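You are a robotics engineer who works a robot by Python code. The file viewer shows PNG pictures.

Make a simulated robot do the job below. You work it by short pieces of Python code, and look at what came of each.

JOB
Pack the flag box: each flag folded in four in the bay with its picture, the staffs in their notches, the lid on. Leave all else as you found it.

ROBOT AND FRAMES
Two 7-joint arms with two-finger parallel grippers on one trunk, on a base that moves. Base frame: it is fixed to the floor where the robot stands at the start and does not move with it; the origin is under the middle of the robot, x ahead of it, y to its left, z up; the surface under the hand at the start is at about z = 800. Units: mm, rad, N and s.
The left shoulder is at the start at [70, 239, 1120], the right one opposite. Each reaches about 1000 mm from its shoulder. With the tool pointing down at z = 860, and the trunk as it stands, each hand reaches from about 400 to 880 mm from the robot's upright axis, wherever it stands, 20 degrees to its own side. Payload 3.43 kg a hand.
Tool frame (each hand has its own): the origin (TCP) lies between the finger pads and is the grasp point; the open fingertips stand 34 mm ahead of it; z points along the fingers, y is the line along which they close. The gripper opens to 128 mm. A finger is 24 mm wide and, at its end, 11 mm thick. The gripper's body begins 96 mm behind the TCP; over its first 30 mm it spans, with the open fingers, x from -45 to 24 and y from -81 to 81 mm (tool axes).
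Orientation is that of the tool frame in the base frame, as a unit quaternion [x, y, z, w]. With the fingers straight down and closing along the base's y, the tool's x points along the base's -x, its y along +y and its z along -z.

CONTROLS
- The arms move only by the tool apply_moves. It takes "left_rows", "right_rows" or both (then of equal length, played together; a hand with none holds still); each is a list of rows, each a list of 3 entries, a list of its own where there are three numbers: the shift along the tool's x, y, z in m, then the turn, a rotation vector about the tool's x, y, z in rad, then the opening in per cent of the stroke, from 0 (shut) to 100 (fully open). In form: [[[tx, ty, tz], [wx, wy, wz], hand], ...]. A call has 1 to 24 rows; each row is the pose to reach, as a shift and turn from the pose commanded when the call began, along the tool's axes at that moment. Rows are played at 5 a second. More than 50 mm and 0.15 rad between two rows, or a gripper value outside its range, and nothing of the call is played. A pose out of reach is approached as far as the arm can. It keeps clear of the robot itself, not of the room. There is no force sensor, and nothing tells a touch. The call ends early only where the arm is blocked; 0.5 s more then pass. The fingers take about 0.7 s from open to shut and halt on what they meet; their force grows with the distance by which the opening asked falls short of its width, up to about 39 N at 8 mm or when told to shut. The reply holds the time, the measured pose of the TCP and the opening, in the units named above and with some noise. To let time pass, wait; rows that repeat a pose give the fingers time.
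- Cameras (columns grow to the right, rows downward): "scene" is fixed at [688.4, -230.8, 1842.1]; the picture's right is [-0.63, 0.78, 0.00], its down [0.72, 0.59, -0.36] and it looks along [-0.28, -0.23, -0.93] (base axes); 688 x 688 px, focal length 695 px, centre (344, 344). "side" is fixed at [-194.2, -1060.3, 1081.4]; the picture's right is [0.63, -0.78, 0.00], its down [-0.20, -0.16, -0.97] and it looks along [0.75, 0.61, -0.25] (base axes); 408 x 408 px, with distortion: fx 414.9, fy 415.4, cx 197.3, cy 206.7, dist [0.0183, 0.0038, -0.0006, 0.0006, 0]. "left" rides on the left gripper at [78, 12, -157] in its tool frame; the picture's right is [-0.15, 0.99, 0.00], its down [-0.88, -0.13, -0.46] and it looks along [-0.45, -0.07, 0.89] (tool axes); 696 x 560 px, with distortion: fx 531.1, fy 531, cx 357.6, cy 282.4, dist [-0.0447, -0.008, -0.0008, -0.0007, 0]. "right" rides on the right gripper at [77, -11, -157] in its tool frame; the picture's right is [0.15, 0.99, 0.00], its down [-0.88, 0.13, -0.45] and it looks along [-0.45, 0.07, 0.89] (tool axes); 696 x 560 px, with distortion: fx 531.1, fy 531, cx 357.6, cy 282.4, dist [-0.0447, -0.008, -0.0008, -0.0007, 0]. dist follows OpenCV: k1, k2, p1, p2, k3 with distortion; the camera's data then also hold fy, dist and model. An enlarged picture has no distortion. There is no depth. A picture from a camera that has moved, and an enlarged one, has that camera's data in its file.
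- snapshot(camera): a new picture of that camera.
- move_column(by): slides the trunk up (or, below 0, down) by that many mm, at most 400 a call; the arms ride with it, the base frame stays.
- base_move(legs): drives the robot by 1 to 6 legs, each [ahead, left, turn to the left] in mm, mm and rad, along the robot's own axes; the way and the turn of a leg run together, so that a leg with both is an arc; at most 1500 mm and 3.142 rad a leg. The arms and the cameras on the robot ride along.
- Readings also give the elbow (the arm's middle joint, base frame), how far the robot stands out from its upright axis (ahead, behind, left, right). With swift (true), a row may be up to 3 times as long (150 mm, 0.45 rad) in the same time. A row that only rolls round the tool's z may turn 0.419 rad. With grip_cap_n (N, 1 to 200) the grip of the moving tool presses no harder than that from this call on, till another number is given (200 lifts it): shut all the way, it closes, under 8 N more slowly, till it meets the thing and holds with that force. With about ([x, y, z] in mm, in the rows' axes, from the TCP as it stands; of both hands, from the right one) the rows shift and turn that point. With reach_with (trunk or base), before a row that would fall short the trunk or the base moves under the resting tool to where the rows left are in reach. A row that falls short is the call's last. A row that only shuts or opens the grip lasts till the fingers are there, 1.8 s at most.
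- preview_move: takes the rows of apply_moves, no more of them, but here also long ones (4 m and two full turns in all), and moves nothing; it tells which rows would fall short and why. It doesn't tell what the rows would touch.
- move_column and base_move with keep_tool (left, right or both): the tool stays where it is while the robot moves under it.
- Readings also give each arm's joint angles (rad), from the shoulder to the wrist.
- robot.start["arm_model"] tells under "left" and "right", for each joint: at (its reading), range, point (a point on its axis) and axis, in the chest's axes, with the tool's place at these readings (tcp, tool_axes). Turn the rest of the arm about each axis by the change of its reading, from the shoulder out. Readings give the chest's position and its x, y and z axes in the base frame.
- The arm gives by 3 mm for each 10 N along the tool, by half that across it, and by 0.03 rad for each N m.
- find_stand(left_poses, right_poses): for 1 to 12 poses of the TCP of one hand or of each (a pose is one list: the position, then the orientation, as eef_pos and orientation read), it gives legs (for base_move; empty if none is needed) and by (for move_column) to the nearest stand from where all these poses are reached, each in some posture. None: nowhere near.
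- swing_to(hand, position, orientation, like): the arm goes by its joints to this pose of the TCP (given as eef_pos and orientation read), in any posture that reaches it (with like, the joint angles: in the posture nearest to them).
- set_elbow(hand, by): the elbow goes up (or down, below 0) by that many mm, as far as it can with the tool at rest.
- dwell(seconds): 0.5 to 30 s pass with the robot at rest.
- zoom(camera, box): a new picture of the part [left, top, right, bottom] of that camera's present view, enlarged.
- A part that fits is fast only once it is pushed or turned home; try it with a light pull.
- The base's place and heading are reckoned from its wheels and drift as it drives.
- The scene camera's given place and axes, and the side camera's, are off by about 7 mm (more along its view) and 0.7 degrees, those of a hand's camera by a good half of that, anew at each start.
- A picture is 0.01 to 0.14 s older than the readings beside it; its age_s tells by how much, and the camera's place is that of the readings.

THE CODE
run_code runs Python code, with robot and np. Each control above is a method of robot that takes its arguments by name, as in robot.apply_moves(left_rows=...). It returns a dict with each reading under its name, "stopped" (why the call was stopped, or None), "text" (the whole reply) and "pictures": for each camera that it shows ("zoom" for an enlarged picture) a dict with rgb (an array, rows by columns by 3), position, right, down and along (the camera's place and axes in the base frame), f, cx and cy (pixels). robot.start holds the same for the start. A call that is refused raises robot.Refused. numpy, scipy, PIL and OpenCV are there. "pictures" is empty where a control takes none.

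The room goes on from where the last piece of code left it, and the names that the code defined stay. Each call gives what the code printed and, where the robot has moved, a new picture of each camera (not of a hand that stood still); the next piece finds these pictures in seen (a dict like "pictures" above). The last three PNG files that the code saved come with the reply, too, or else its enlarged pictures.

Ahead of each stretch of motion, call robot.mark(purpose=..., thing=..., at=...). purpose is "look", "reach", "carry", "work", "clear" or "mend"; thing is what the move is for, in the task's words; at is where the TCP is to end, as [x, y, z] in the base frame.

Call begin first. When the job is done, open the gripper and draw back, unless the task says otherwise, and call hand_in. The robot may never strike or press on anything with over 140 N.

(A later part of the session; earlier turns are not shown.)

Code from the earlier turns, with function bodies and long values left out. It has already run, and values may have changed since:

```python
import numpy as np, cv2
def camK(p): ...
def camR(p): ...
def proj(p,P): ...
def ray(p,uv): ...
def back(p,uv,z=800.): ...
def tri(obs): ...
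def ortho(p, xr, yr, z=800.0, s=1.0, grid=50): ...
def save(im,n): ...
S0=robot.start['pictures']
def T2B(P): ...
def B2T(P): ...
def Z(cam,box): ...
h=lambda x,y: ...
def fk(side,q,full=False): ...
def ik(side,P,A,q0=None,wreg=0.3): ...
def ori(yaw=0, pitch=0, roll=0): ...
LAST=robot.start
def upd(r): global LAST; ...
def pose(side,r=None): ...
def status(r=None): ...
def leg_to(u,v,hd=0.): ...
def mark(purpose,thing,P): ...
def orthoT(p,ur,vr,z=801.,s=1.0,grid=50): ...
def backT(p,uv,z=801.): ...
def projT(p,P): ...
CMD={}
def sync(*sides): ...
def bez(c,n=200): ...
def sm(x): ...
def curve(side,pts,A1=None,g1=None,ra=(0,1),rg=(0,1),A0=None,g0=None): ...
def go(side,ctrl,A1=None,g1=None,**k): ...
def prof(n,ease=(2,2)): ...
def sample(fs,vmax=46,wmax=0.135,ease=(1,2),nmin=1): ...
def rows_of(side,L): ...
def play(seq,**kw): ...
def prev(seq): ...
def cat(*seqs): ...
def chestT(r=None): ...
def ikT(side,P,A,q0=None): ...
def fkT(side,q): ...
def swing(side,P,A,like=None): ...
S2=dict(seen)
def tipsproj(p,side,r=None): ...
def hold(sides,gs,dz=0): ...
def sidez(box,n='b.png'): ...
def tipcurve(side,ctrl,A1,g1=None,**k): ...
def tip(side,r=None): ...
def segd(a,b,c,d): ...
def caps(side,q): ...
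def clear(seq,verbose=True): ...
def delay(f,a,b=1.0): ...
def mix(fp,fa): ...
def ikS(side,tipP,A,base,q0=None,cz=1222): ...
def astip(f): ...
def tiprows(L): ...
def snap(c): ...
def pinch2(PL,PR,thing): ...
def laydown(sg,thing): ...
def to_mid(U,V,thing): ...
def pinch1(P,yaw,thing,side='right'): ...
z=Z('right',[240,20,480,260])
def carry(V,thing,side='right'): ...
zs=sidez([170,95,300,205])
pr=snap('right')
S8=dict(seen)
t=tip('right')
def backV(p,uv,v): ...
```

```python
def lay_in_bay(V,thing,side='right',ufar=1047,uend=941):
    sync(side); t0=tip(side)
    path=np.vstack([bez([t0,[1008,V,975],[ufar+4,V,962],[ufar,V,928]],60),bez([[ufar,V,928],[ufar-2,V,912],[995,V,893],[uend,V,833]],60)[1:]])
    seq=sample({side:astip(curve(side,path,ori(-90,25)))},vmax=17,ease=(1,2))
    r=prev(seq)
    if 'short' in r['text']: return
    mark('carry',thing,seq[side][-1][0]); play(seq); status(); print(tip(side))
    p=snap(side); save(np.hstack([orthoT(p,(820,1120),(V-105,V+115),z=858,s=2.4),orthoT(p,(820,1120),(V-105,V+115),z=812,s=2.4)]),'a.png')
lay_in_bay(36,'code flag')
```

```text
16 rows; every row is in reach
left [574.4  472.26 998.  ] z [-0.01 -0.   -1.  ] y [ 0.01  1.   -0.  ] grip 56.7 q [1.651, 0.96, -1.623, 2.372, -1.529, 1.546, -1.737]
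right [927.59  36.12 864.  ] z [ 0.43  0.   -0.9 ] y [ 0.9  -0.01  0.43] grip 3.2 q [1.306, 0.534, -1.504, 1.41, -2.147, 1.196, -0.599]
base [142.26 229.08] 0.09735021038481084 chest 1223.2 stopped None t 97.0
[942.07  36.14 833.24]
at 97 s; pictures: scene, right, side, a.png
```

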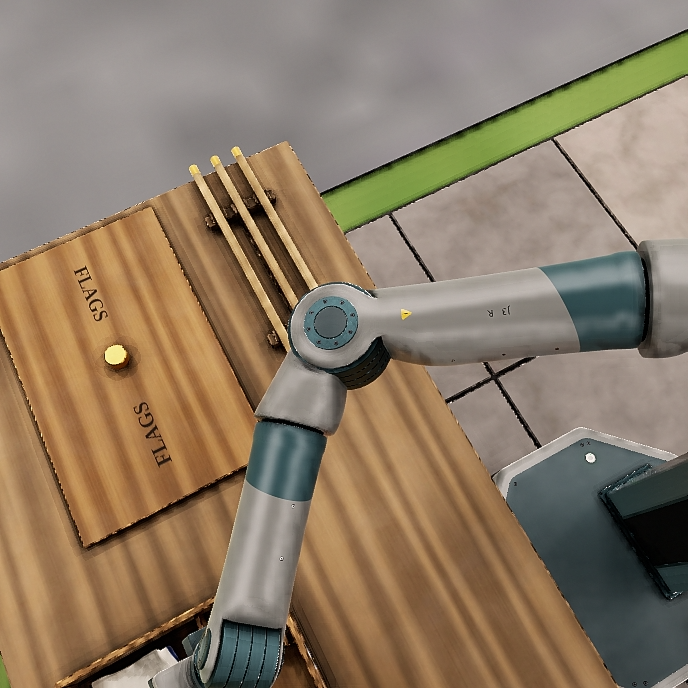

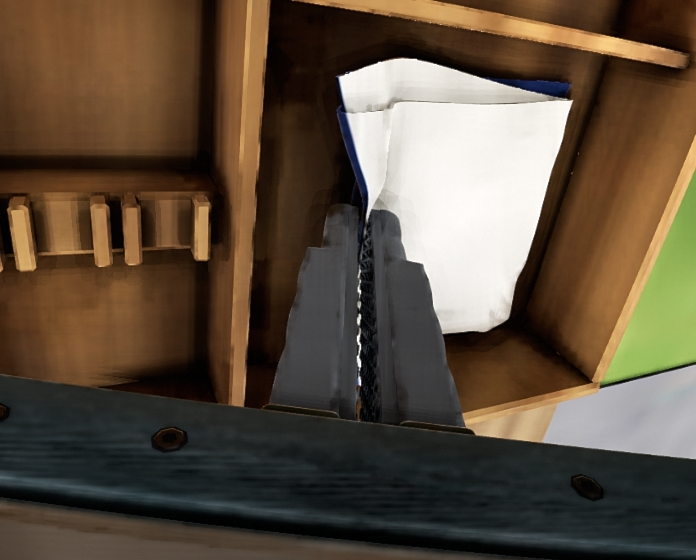

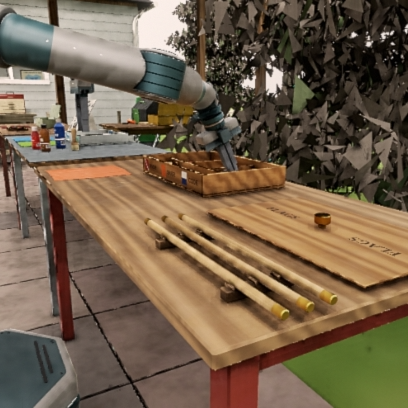

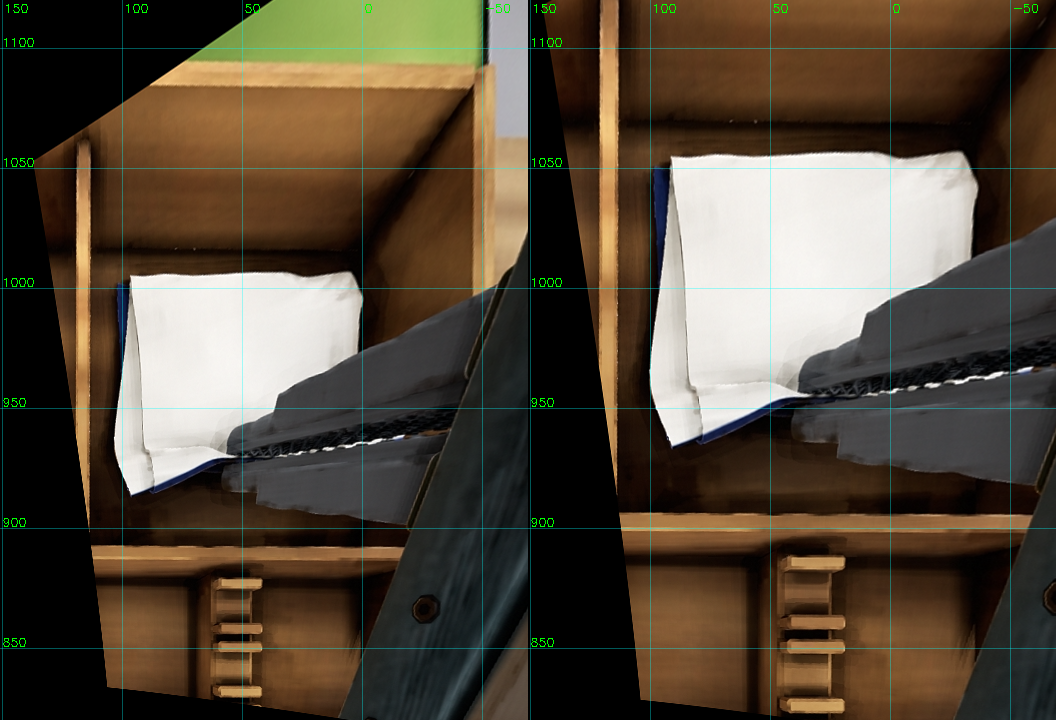

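```python
S9=dict(seen)
def release_bay(V,thing,side='right',sg=1):
    A=CMD[side][1]
    seq={side:tiprows([([939,V,834],A,14),([934,V,840],A,16),([926,V,853],A,16),([918,V,872],A,17),([911,V+3*sg,897],ori(-90,20),20),([902,V+8*sg,925],ori(-90,14),24)])}
    mark('clear',thing,seq[side][-1][0]); play(seq); status()
    p=snap(side); save(orthoT(p,(760,1120),(V-105,V+115),z=815,s=2.2),'a.png')
release_bay(36,'code flag')
```

```text
left [574.4  472.26 998.  ] z [-0.01 -0.   -1.  ] y [ 0.01  1.   -0.  ] grip 56.7 q [1.651, 0.958, -1.623, 2.372, -1.529, 1.546, -1.737]
right [895.43  44.77 959.6 ] z [ 0.25  0.   -0.97] y [0.97 0.   0.25] grip 24.5 q [1.447, 0.527, -1.447, 1.433, -1.883, 1.457, -0.668]
base [142.26 229.08] 0.09735021038481084 chest 1223.1 stopped None t 98.8
at 99 s; pictures: scene, right, side, a.png
```

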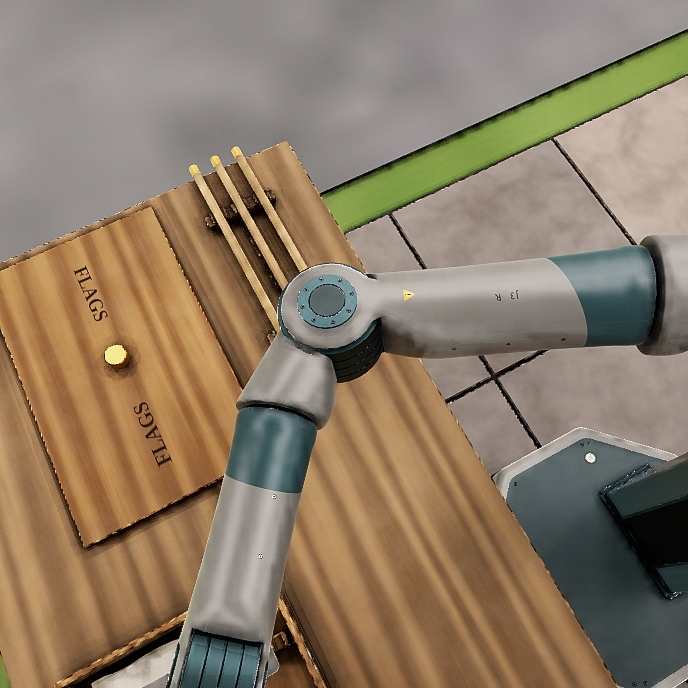

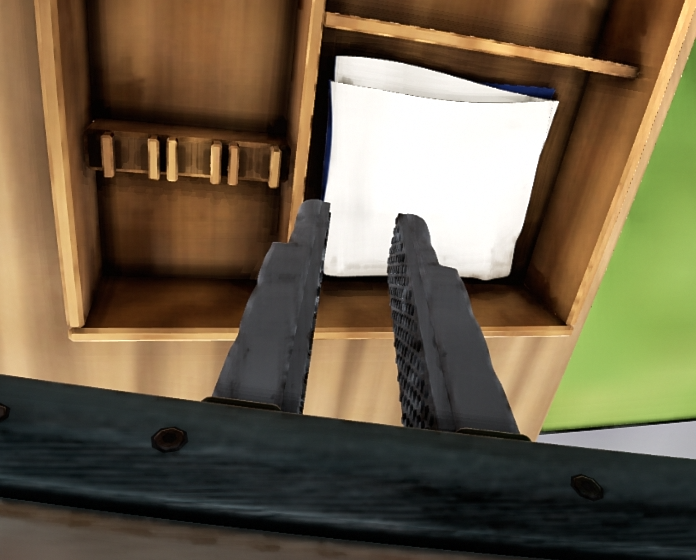

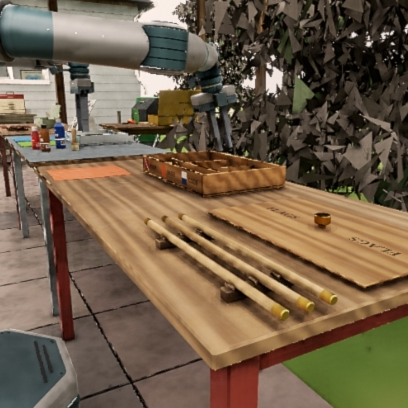

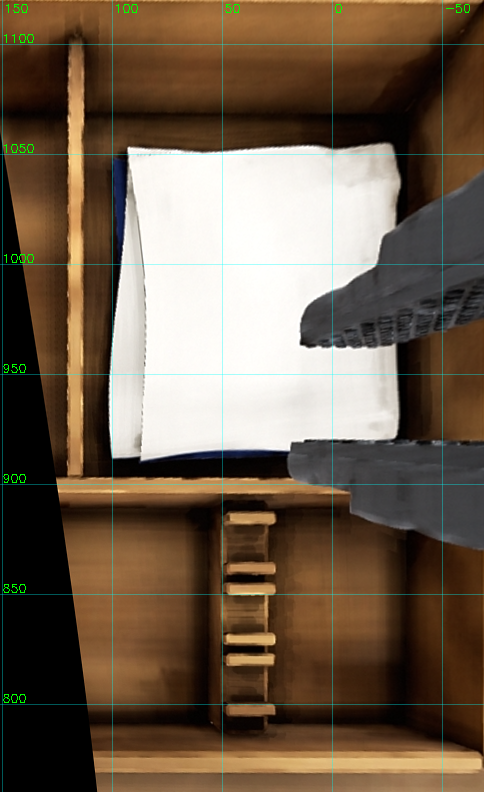

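```python
S10=dict(seen); zn10=Z('right',[60,80,320,230])
sd=S0['side']
print('bottles base',backT(sd,[(36,150),(46,151),(61,149),(75,150)],800))
for b,t_ in [((61,149),(59,120)),((78,138),(93,100))]:
    B=backT(sd,[b],800)[0]; print(B,backV(sd,t_,B[1]))
print('table corner',backT(sd,[(33,166),(143,158)],800))
print('leg foot',backT(sd,[(68,338),(53,315)],0))
print(B2T(LAST['left_elbow']),LAST['stands out'])
print(backT(S2['right'],[(600,300)],801), backT(snap('left'),[(334,348),(637,313)],801))
```

```text
bottles base [[ 541.37 1402.81  800.  ]
 [ 582.59 1331.01  800.  ]
 [ 672.36 1387.24  800.  ]
 [ 731.58 1303.77  800.  ]]
[ 672.36 1387.24  800.  ] [ 674.91 1387.24  960.29]
[ 910.91 2011.75  800.  ] [1036.76 2011.75 1064.05]
table corner [[448.4  820.66 800.  ]
 [948.96 829.45 800.  ]]
leg foot [[516.17 743.27   0.  ]
 [493.16 996.29   0.  ]]
[ 487.06  797.82 1242.5 ] [792.0, 299.0, 642.0, 505.0]
[[520.6  141.71 801.  ]] [[730.92 428.34 801.  ]
 [735.36 667.46 801.  ]]
at 99 s; pictures: 123_zoom.png
```

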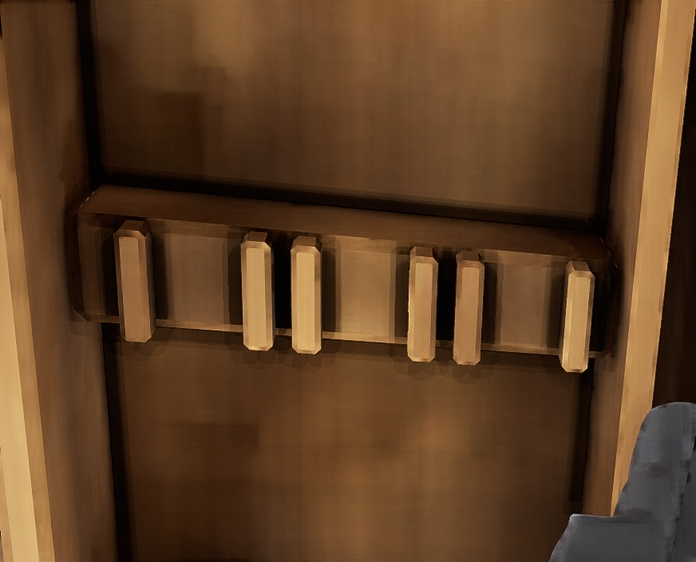

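```python
mark('reach','skier flag',[480,552,833])
upd(robot.base_move(legs=[leg_to(142,513)])); status(); sync()
pr0=snap('right')
PL=np.array([478,553,895.]); PR=np.array([720,549,895.])
seq=sample({'left':go('left',[[560,660,990],[490,560,950],PL],ori(),56),'right':go('right',[[790,380,1000],[725,530,965],PR],ori(),56,ra=(0,0.95))},ease=(1,2))
c=clear(seq); r=prev(seq)
if 'short' not in r['text'] and min(x[0] for x in c)>30:
    play(seq); status()
    pl,pr=snap('left'),snap('right')
    save(np.hstack([orthoT(pl,(430,780),(410,690),s=2.0),orthoT(pr,(430,780),(410,690),s=2.0)]),'a.png')
    save(pr0['rgb'],'b.png')
```

```text
left [580.02 746.92 997.4 ] z [-0.01 -0.   -1.  ] y [ 0.02  1.   -0.  ] grip 56.7 q [1.651, 0.96, -1.623, 2.372, -1.529, 1.546, -1.738]
right [895.52 314.22 958.7 ] z [ 0.25 -0.   -0.97] y [ 0.97 -0.01  0.25] grip 24.5 q [1.447, 0.525, -1.447, 1.431, -1.883, 1.457, -0.668]
base [142.83 505.76] -0.7047907027983423 chest 1222.3 stopped None t 101.2
clearance,ik err [(306, 0), (268, 0), (231, 0), (198, 0), (167, 0), (139, 0), (116, 0), (98, 0), (86, 0), (82, 0), (79, 0), (78, 0), (79, 0), (80, 0)]
{'left': array([ 1.42,  0.33, -1.76,  2.44, -1.84,  1.53, -1.01]), 'right': array([ 1.41,  0.18, -1.59,  1.59, -1.73,  1.52, -1.73])}
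14 rows; every row is in reach
left [477.59 552.31 894.7 ] z [ 0.  0. -1.] y [-0.  1.  0.] grip 56.7 q [1.431, 0.337, -1.763, 2.456, -1.843, 1.527, -0.991]
right [720.97 549.32 894.6 ] z [-0.  0. -1.] y [-0.  1.  0.] grip 56.3 q [1.41, 0.173, -1.59, 1.6, -1.733, 1.525, -1.721]
base [142.77 505.63] -0.7047907027983423 chest 1221.0 stopped None t 105.3
at 105 s; pictures: scene, right, left, side, a.png, b.png
```

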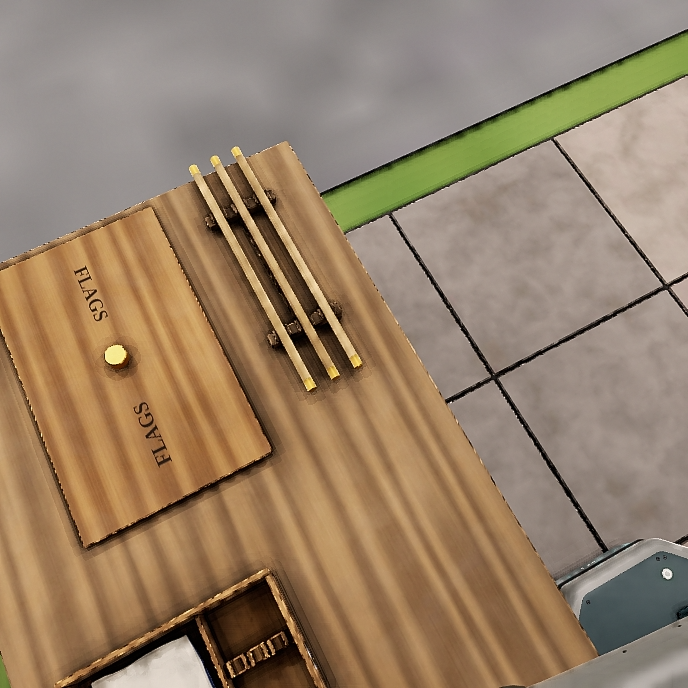

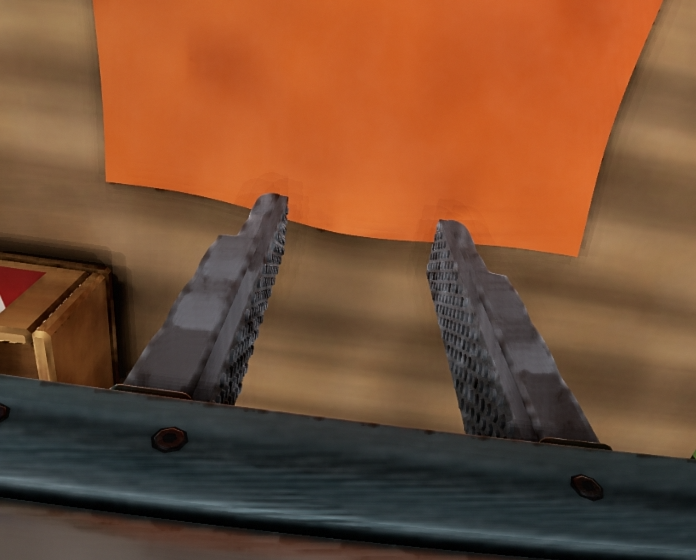

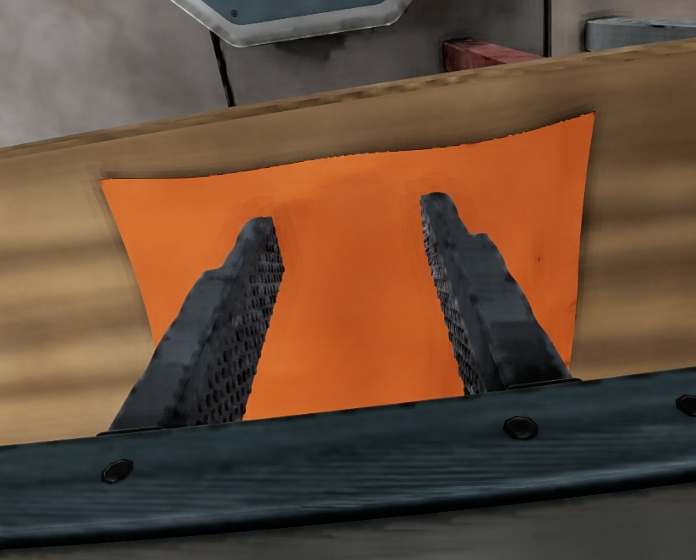

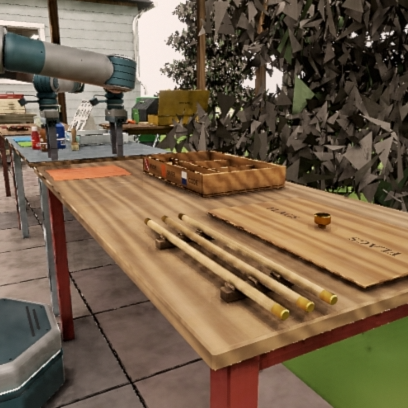

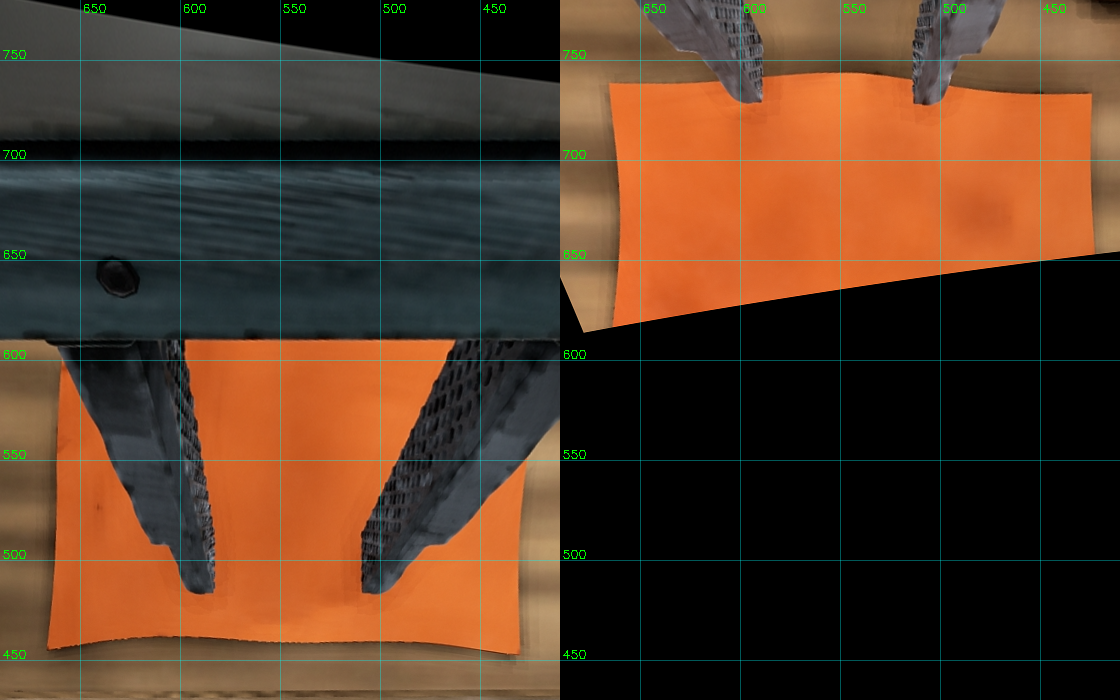

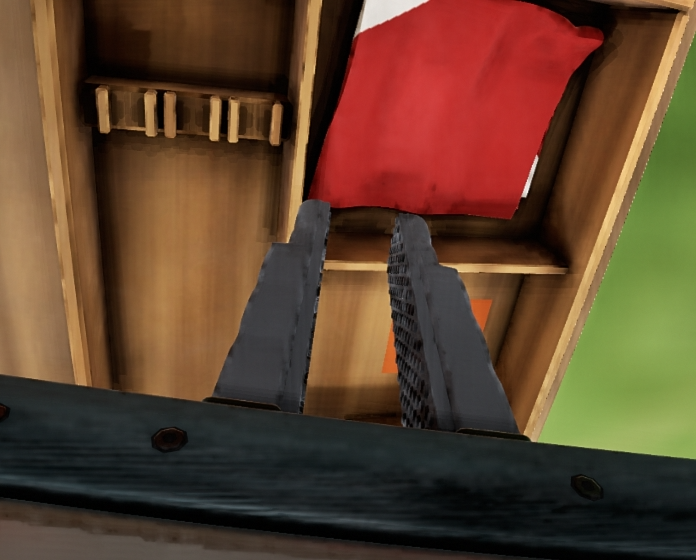

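```python
pinch2([480,552,832.5],[723,546.5,833],'skier flag')
sidez([30,105,150,205]);
```

```text
left [481.48 553.92 835.1 ] z [ 0.  0. -1.] y [-0.  1.  0.] grip 56.7 q [1.325, 0.349, -1.854, 2.382, -2.002, 1.497, -1.045]
right [723.47 545.37 836.1 ] z [ 0.  0. -1.] y [-0.  1.  0.] grip 56.2 q [1.335, 0.166, -1.641, 1.545, -1.806, 1.454, -1.754]
base [142.87 505.66] -0.7047907027983423 chest 1220.9 stopped None t 106.8
left [481.39 553.34 835.1 ] z [-0. -0. -1.] y [-0.  1. -0.] grip 8.2 q [1.325, 0.353, -1.852, 2.382, -1.998, 1.492, -1.052]
right [723.02 545.4  836.1 ] z [ 0.  0. -1.] y [-0.  1.  0.] grip 2.7 q [1.335, 0.164, -1.642, 1.545, -1.806, 1.456, -1.751]
base [142.77 505.63] -0.7047907027983423 chest 1220.7 stopped None t 112.0
left [480.54 551.47 941.3 ] z [-0. -0. -1.] y [-0.  1. -0.] grip 8.1 q [1.518, 0.337, -1.677, 2.473, -1.702, 1.534, -0.99]
right [721.63 545.37 942.4 ] z [ 0. -0. -1.] y [-0.  1. -0.] grip 2.7 q [1.477, 0.182, -1.55, 1.625, -1.669, 1.578, -1.709]
base [142.77 505.63] -0.7047907027983423 chest 1221.6 stopped None t 113.9
at 114 s; pictures: scene, right, left, side, b.png
```

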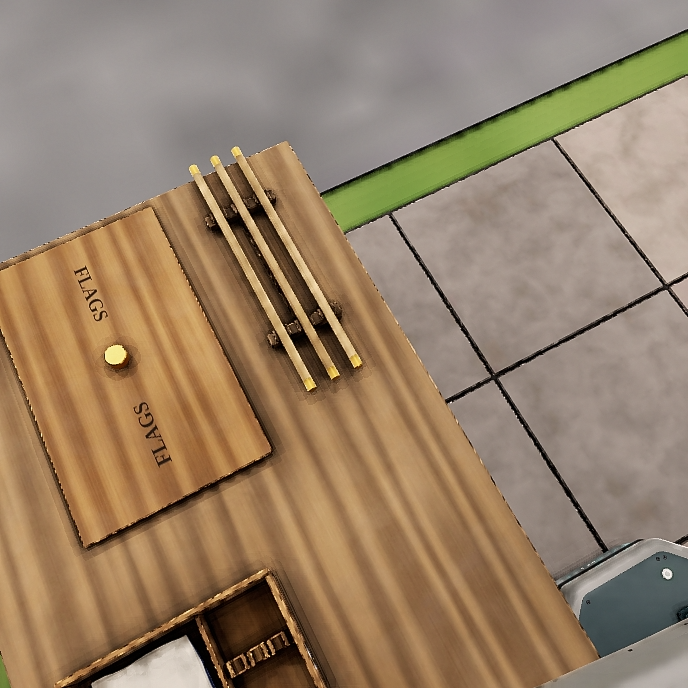

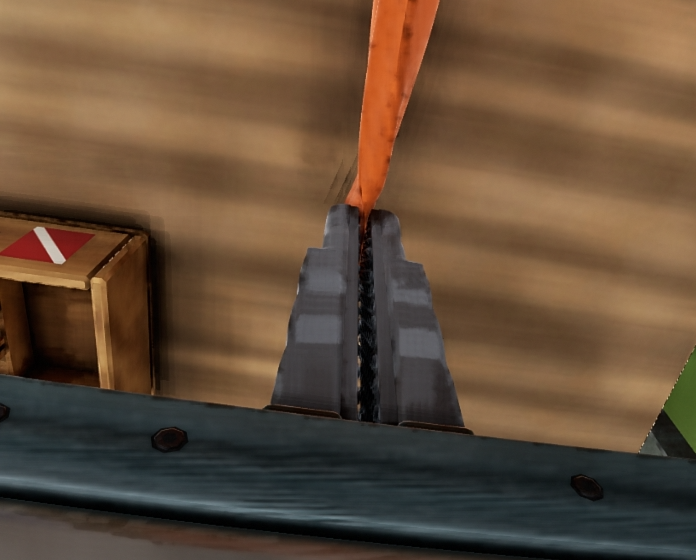

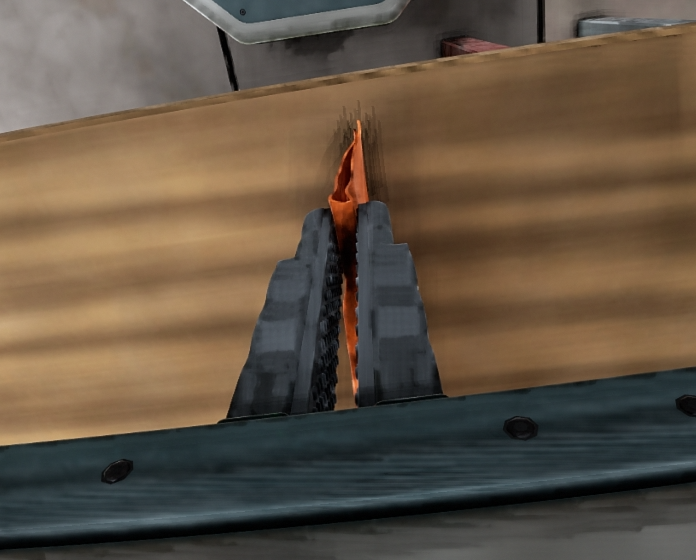

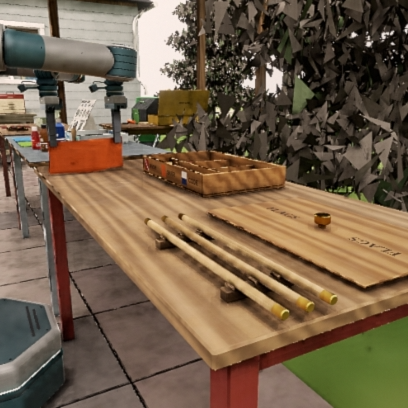

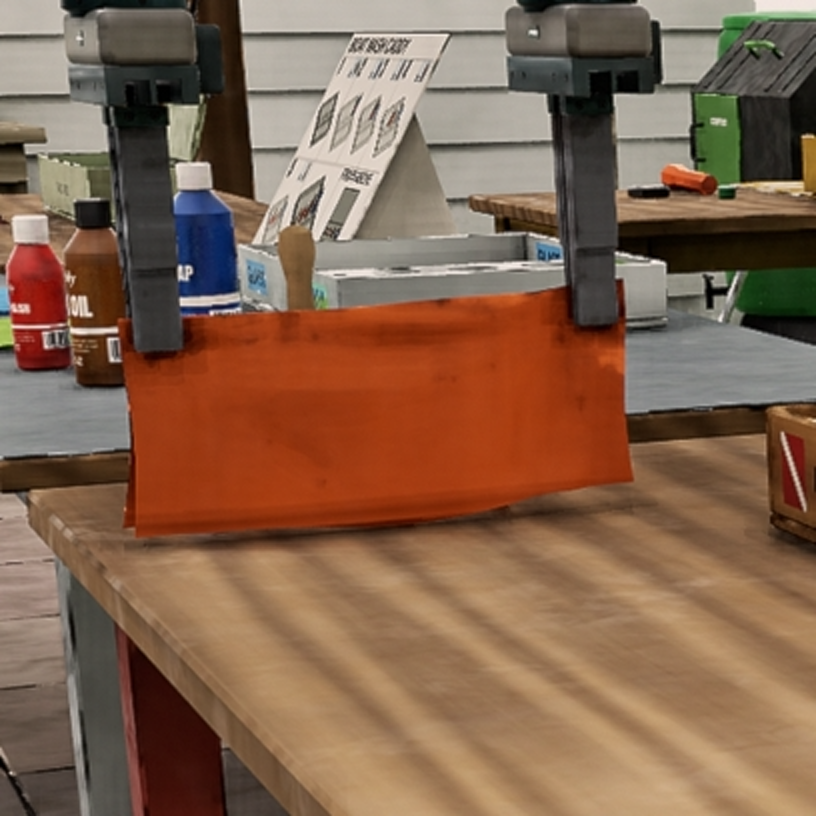

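```python
laydown(-1,'skier flag')
pl,pr=snap('left'),snap('right')
save(np.hstack([orthoT(pl,(430,780),(385,605),z=803,s=2.0),orthoT(pr,(430,780),(385,605),z=803,s=2.0)]),'a.png')
```

```text
17 rows; every row is in reach
left [481.62 429.72 844.  ] z [ 0.01  0.57 -0.82] y [0.   0.82 0.57] grip 8.0 q [1.4, -0.288, -1.941, 1.738, -1.499, 1.822, -1.047]
right [724.   425.45 844.5 ] z [ 0.    0.57 -0.82] y [0.   0.82 0.57] grip 2.7 q [1.093, 0.686, -1.375, 1.777, -1.614, 1.011, -2.194]
base [142.77 505.63] -0.7047907027983423 chest 1220.5 stopped None t 119.4
left [480.26 403.72 897.7 ] z [ 0.01  0.38 -0.93] y [-0.    0.93  0.38] grip 23.9 q [1.475, -0.222, -1.785, 1.88, -1.522, 1.749, -1.005]
right [722.43 397.09 895.6 ] z [-0.    0.38 -0.93] y [-0.    0.93  0.38] grip 23.6 q [1.258, 0.679, -1.414, 1.847, -1.653, 1.246, -2.032]
base [142.77 505.63] -0.7047907027983423 chest 1220.5 stopped None t 121.7
at 122 s; pictures: scene, right, left, side, a.png
```

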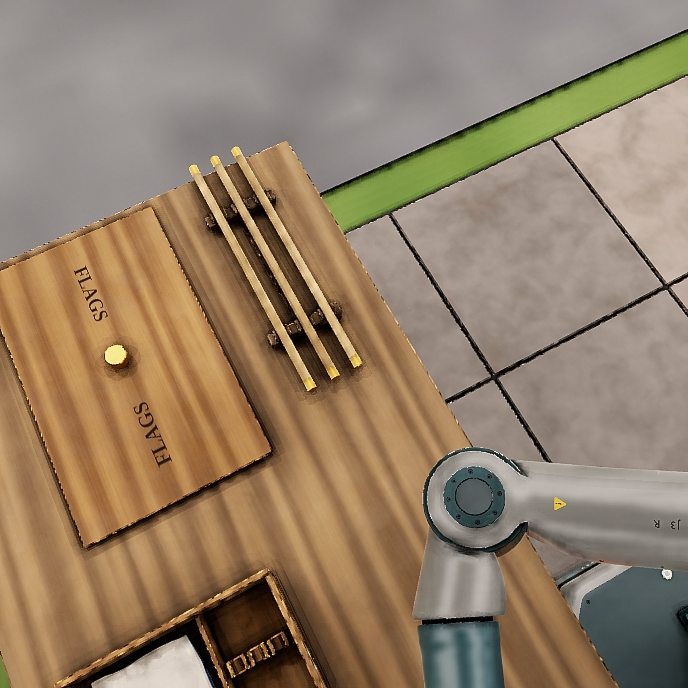

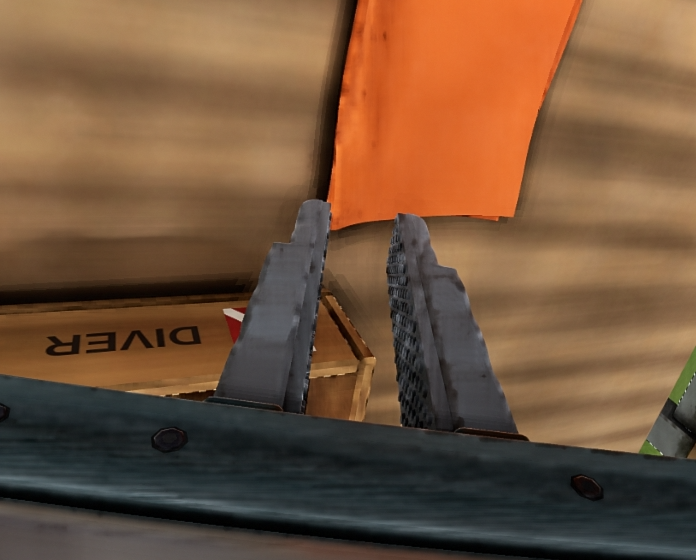

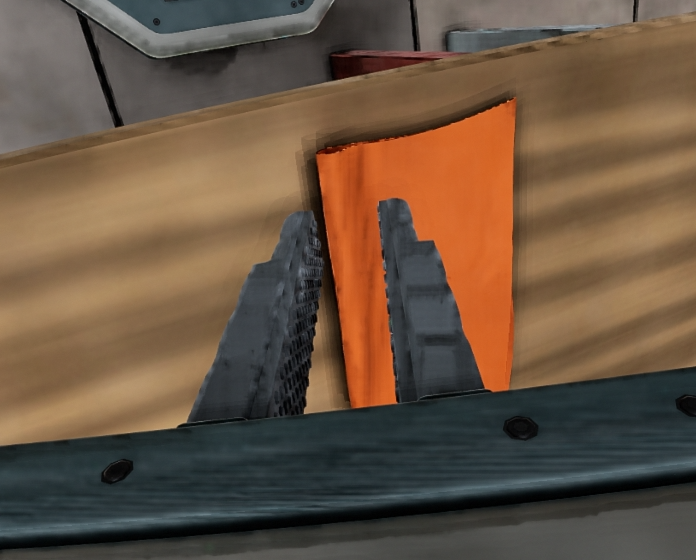

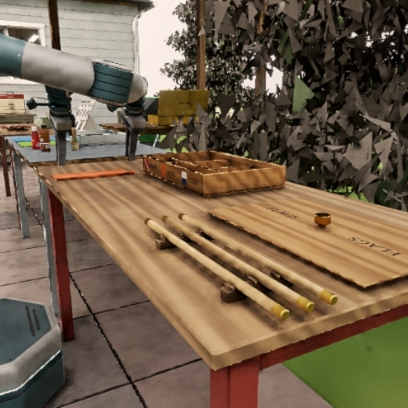

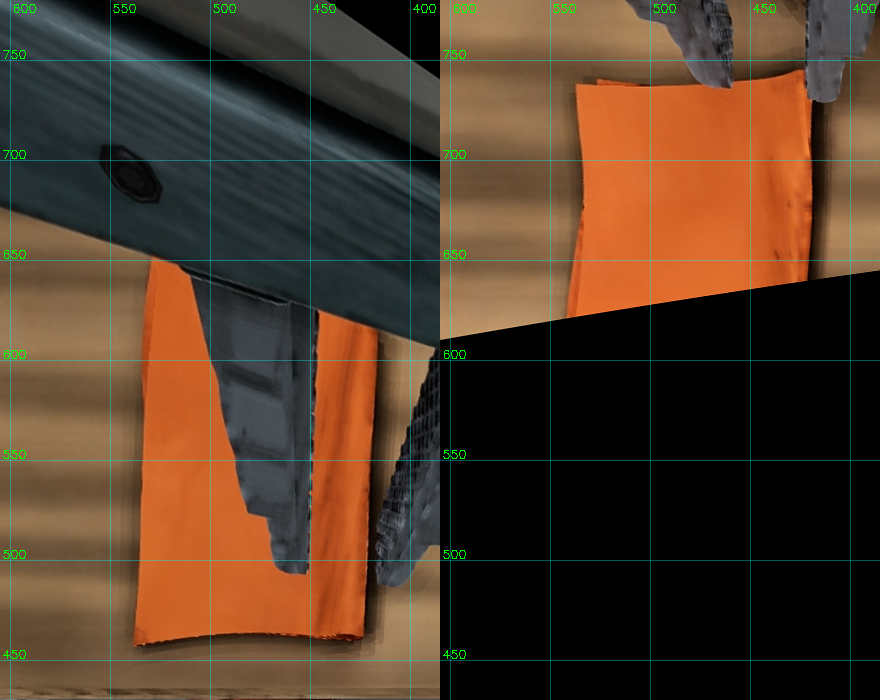

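```python
to_mid(602,478,'skier flag')
```

```text
clearance,ik err [(80, 0), (76, 0), (70, 0), (65, 0), (60, 0), (56, 0), (54, 0), (52, 0), (52, 0), (58, 0), (69, 0), (80, 0), (79, 0), (81, 0)]
{'left': array([ 1.58,  0.97, -1.52,  2.38, -1.53,  1.6 , -1.71]), 'right': array([ 1.25,  0.36, -1.49,  2.07, -1.85,  1.68,  0.1 ])}
14 rows; every row is in reach
left [575.75 748.07 995.6 ] z [-0. -0. -1.] y [ 0.  1. -0.] grip 56.2 q [1.569, 0.969, -1.536, 2.386, -1.548, 1.592, -1.717]
right [603.81 477.3  885.5 ] z [-0. -0. -1.] y [ 1. -0. -0.] grip 63.8 q [1.257, 0.361, -1.503, 2.073, -1.855, 1.67, 0.103]
base [142.77 505.63] -0.7047907027983423 chest 1223.9 stopped None t 126.0
at 126 s; pictures: scene, right, left, side, a.png
```

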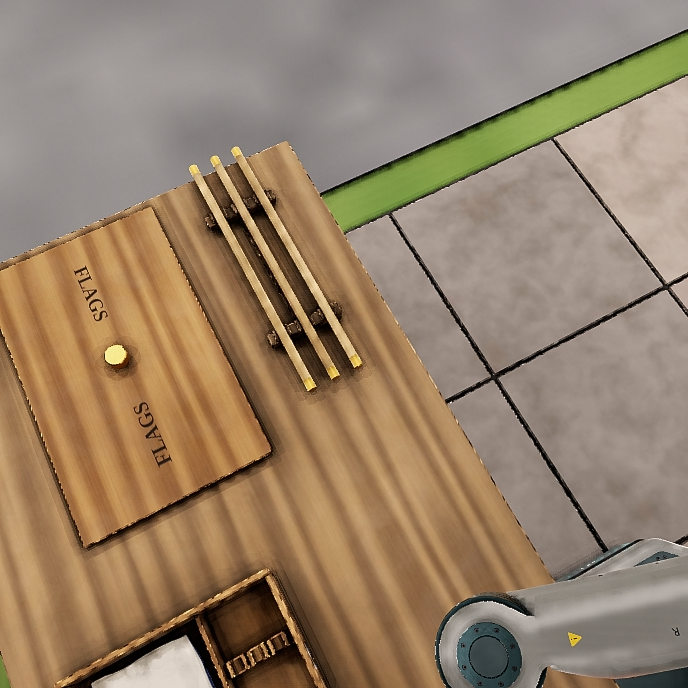

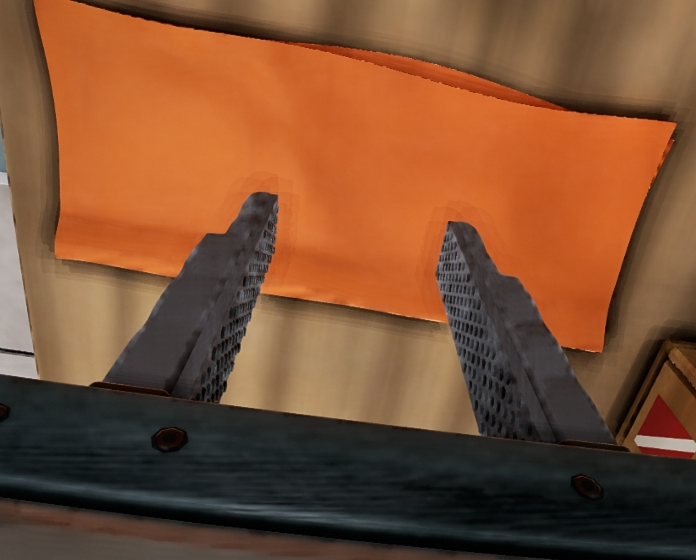

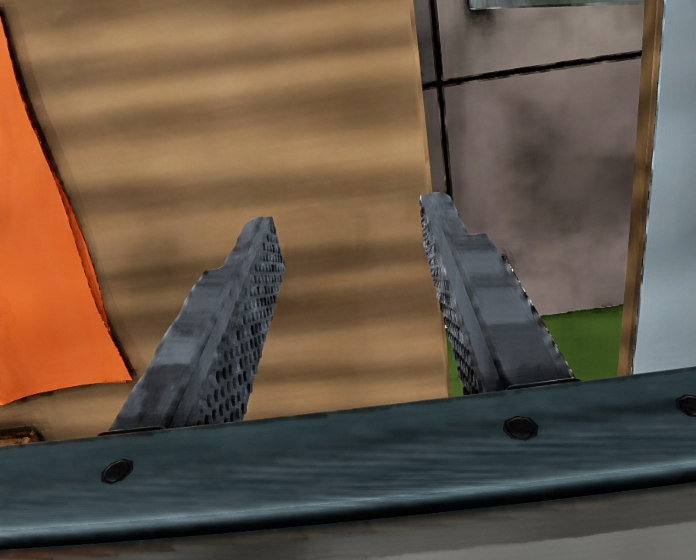

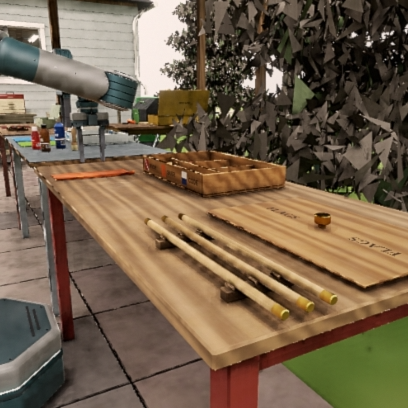

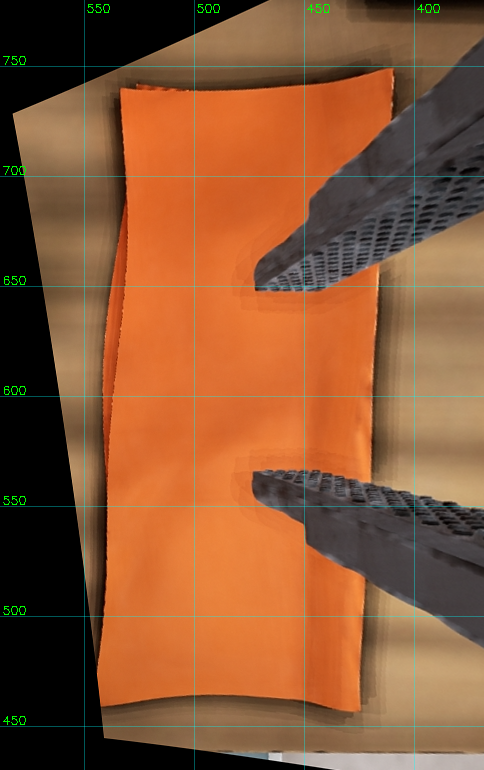

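```python
pinch1([601,477,833.5],-92,'skier flag')
z=Z('right',[240,20,480,260]); save(z['rgb'],'c.png')
```

```text
left [575.3  748.11 996.5 ] z [-0. -0. -1.] y [ 0.  1. -0.] grip 56.2 q [1.569, 0.969, -1.536, 2.384, -1.548, 1.59, -1.719]
right [599.27 476.5  835.6 ] z [-0.    0.01 -1.  ] y [ 1.   -0.03 -0.  ] grip 63.8 q [1.18, 0.37, -1.555, 2.039, -1.958, 1.616, 0.106]
base [142.77 505.63] -0.7047907027983423 chest 1223.7 stopped None t 127.4
left [575.75 748.07 996.4 ] z [-0. -0. -1.] y [ 0.  1. -0.] grip 56.2 q [1.569, 0.969, -1.536, 2.384, -1.548, 1.592, -1.719]
right [600.26 479.08 835.7 ] z [-0.  0. -1.] y [ 1.   -0.03 -0.  ] grip 7.1 q [1.18, 0.365, -1.555, 2.037, -1.957, 1.621, 0.11]
base [142.77 505.63] -0.7047907027983423 chest 1223.5 stopped None t 132.6
at 133 s; pictures: scene, right, side, c.png
```

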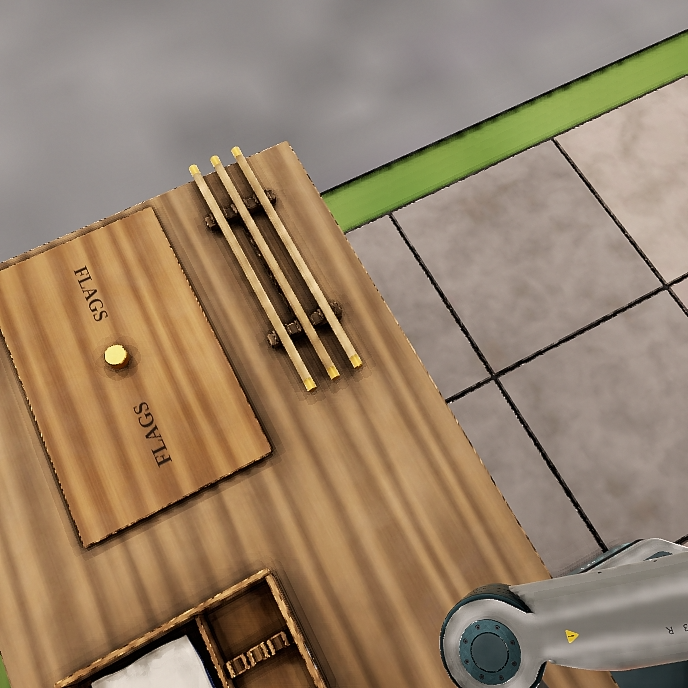

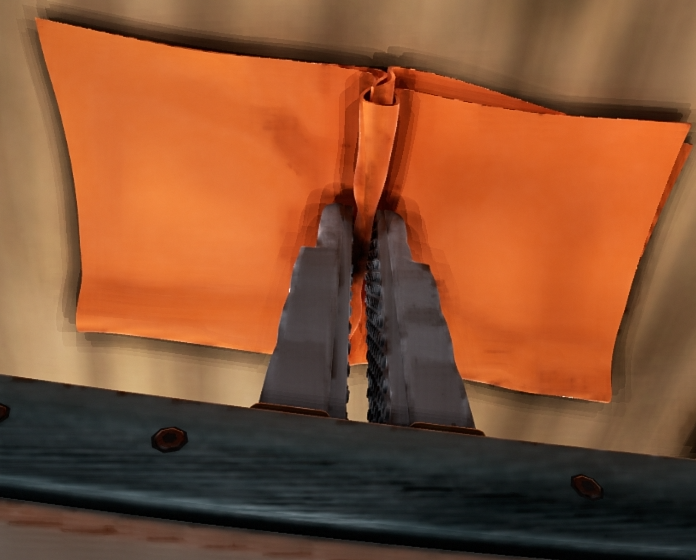

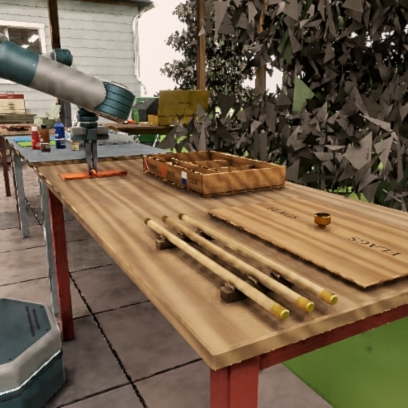

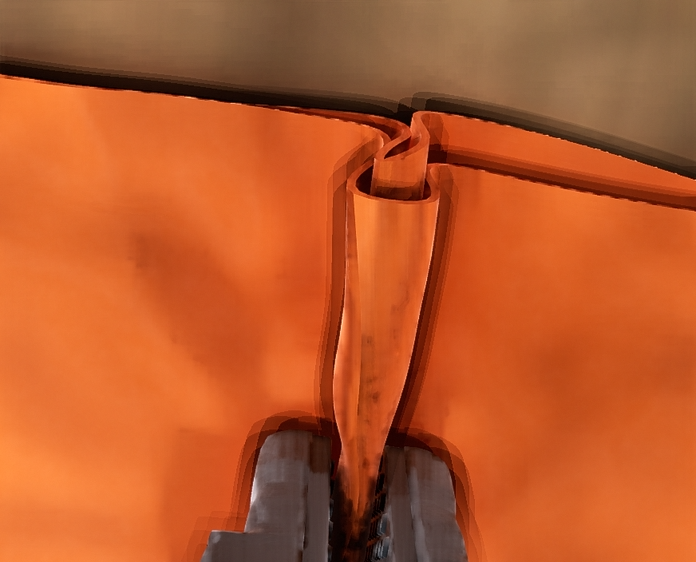

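```python
carry(190,'skier flag')
zs=sidez([150,95,280,205]); pr=snap('right')
save(np.hstack([orthoT(pr,(820,1120),(85,305),z=858,s=2.4),orthoT(pr,(820,1120),(85,305),z=808,s=2.4)]),'a.png')
```

```text
[(601, 476, 807), (601, 477, 824), (601, 477, 849), (601, 477, 882), (601, 476, 915), (605, 472, 948), (619, 457, 974), (639, 436, 990), (661, 413, 1000), (684, 390, 1007), (707, 367, 1011), (731, 344, 1013), (756, 322, 1015), (781, 300, 1016), (807, 279, 1016), (834, 259, 1015), (861, 241, 1014), (890, 224, 1013), (920, 209, 1010), (951, 197, 1008), (975, 192, 1005), (991, 190, 1003), (1000, 190, 1002)]
23 rows; every row is in reach
left [575.21 746.77 996.8 ] z [-0. -0. -1.] y [ 0.  1. -0.] grip 56.2 q [1.578, 0.969, -1.531, 2.386, -1.536, 1.595, -1.716]
right [ 983.28  191.46 1032.6 ] z [ 0.42 -0.   -0.91] y [ 0.91 -0.    0.42] grip 3.0 q [1.515, 0.611, -1.368, 1.194, -1.911, 1.339, -1.0]
base [142.77 505.63] -0.7047907027983423 chest 1220.8 stopped None t 138.4
[ 997.64  191.44 1001.78]
at 139 s; pictures: scene, right, side, b.png, a.png
```

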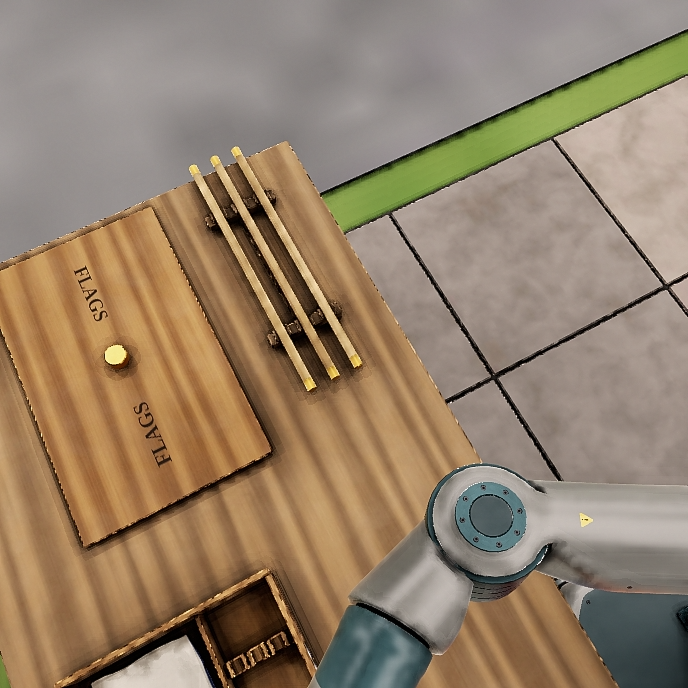

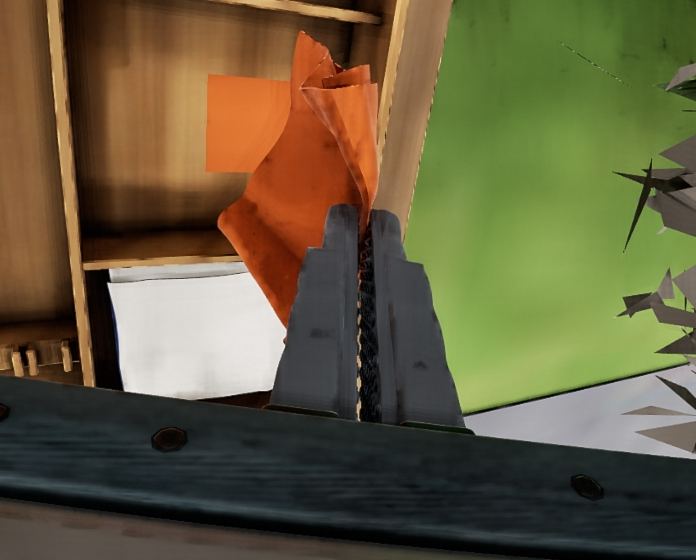

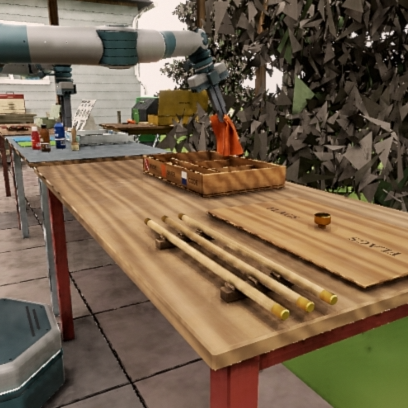

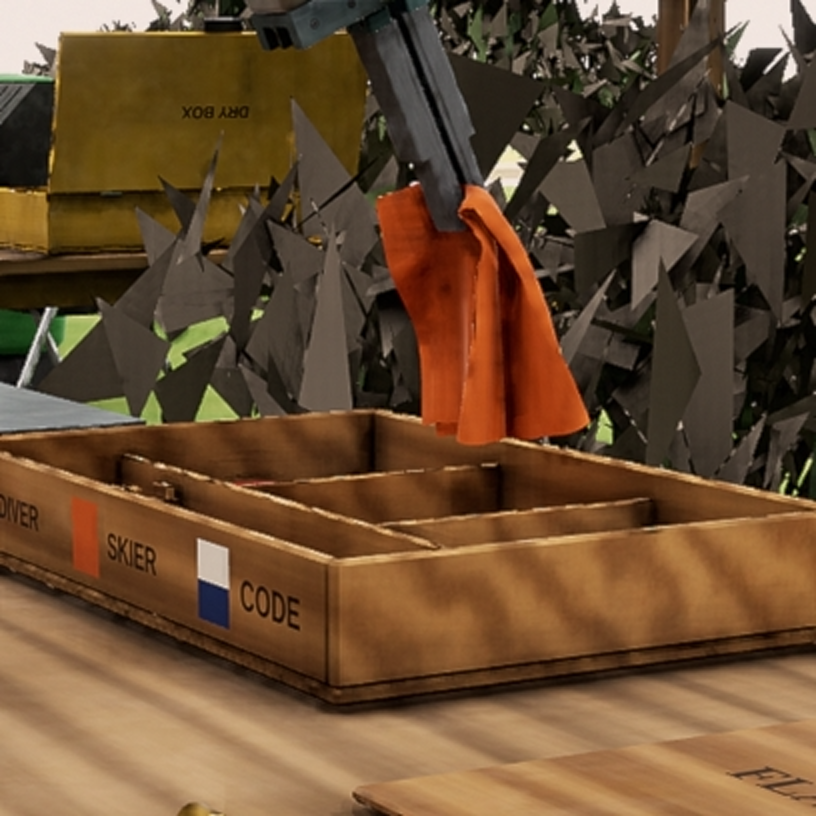

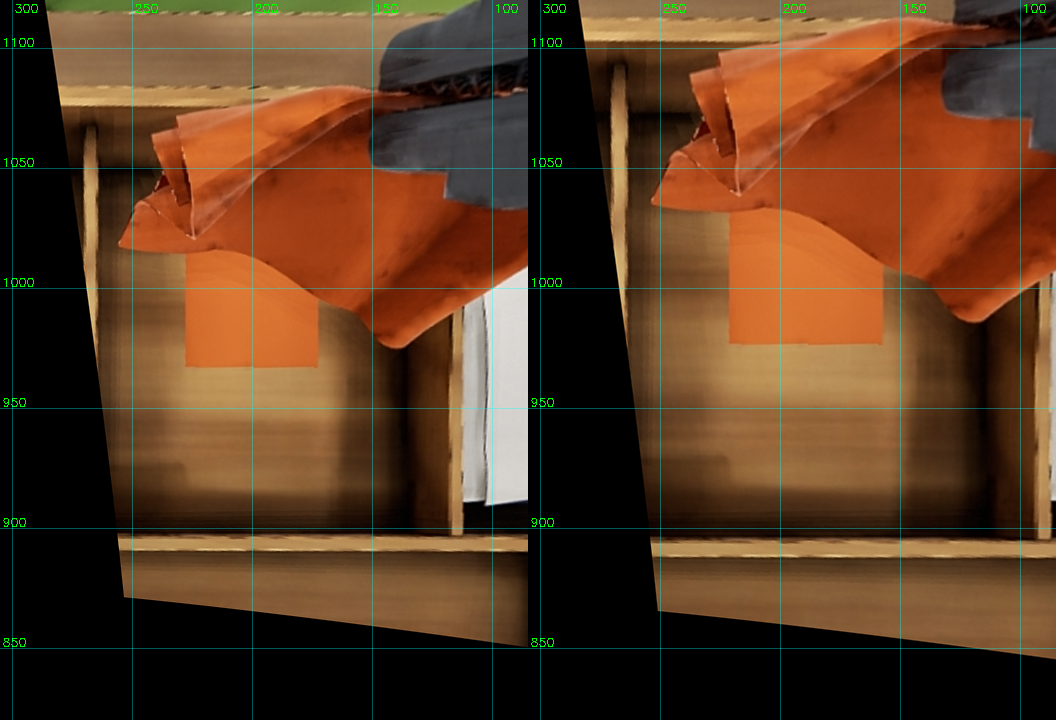

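```python
def lay_in_bay2(V,thing,side='right',ufar=1048,uend=942):
    sync(side); t0=tip(side)
    path=np.vstack([bez([t0,[998,V,945],[ufar+4,V,960],[ufar,V,928]],60),bez([[ufar,V,928],[ufar-2,V,912],[995,V,893],[uend,V,833]],60)[1:]])
    seq=sample({side:astip(curve(side,path,ori(-90,25)))},vmax=17,ease=(1,2))
    print([tuple(int(x) for x in (P+34*A[:,2])) for P,A,g in seq[side]])
    r=prev(seq)
    if 'short' in r['text']: return
    mark('carry',thing,seq[side][-1][0]); play(seq); status(); print(tip(side))
    p=snap(side); save(np.hstack([orthoT(p,(820,1120),(V-105,V+115),z=858,s=2.4),orthoT(p,(820,1120),(V-105,V+115),z=812,s=2.4)]),'a.png')
lay_in_bay2(187,'skier flag')
```

```text
[(998, 190, 993), (1002, 189, 977), (1011, 188, 964), (1025, 187, 955), (1039, 187, 946), (1048, 187, 933), (1042, 187, 918), (1029, 187, 908), (1016, 186, 898), (1002, 187, 888), (989, 187, 878), (977, 187, 867), (964, 187, 856), (953, 187, 845), (945, 186, 837), (942, 187, 833)]
16 rows; every row is in reach
left [575.29 746.58 996.8 ] z [-0. -0. -1.] y [ 0.  1. -0.] grip 56.2 q [1.578, 0.969, -1.531, 2.386, -1.536, 1.595, -1.717]
right [928.7  188.12 864.2 ] z [ 0.42 -0.   -0.91] y [ 0.91 -0.    0.42] grip 3.0 q [1.269, 0.707, -1.431, 1.381, -2.075, 1.131, -0.834]
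base [142.77 505.63] -0.7047907027983423 chest 1220.8 stopped None t 142.8
[943.07 188.1  833.38]
at 143 s; pictures: scene, right, side, a.png
```

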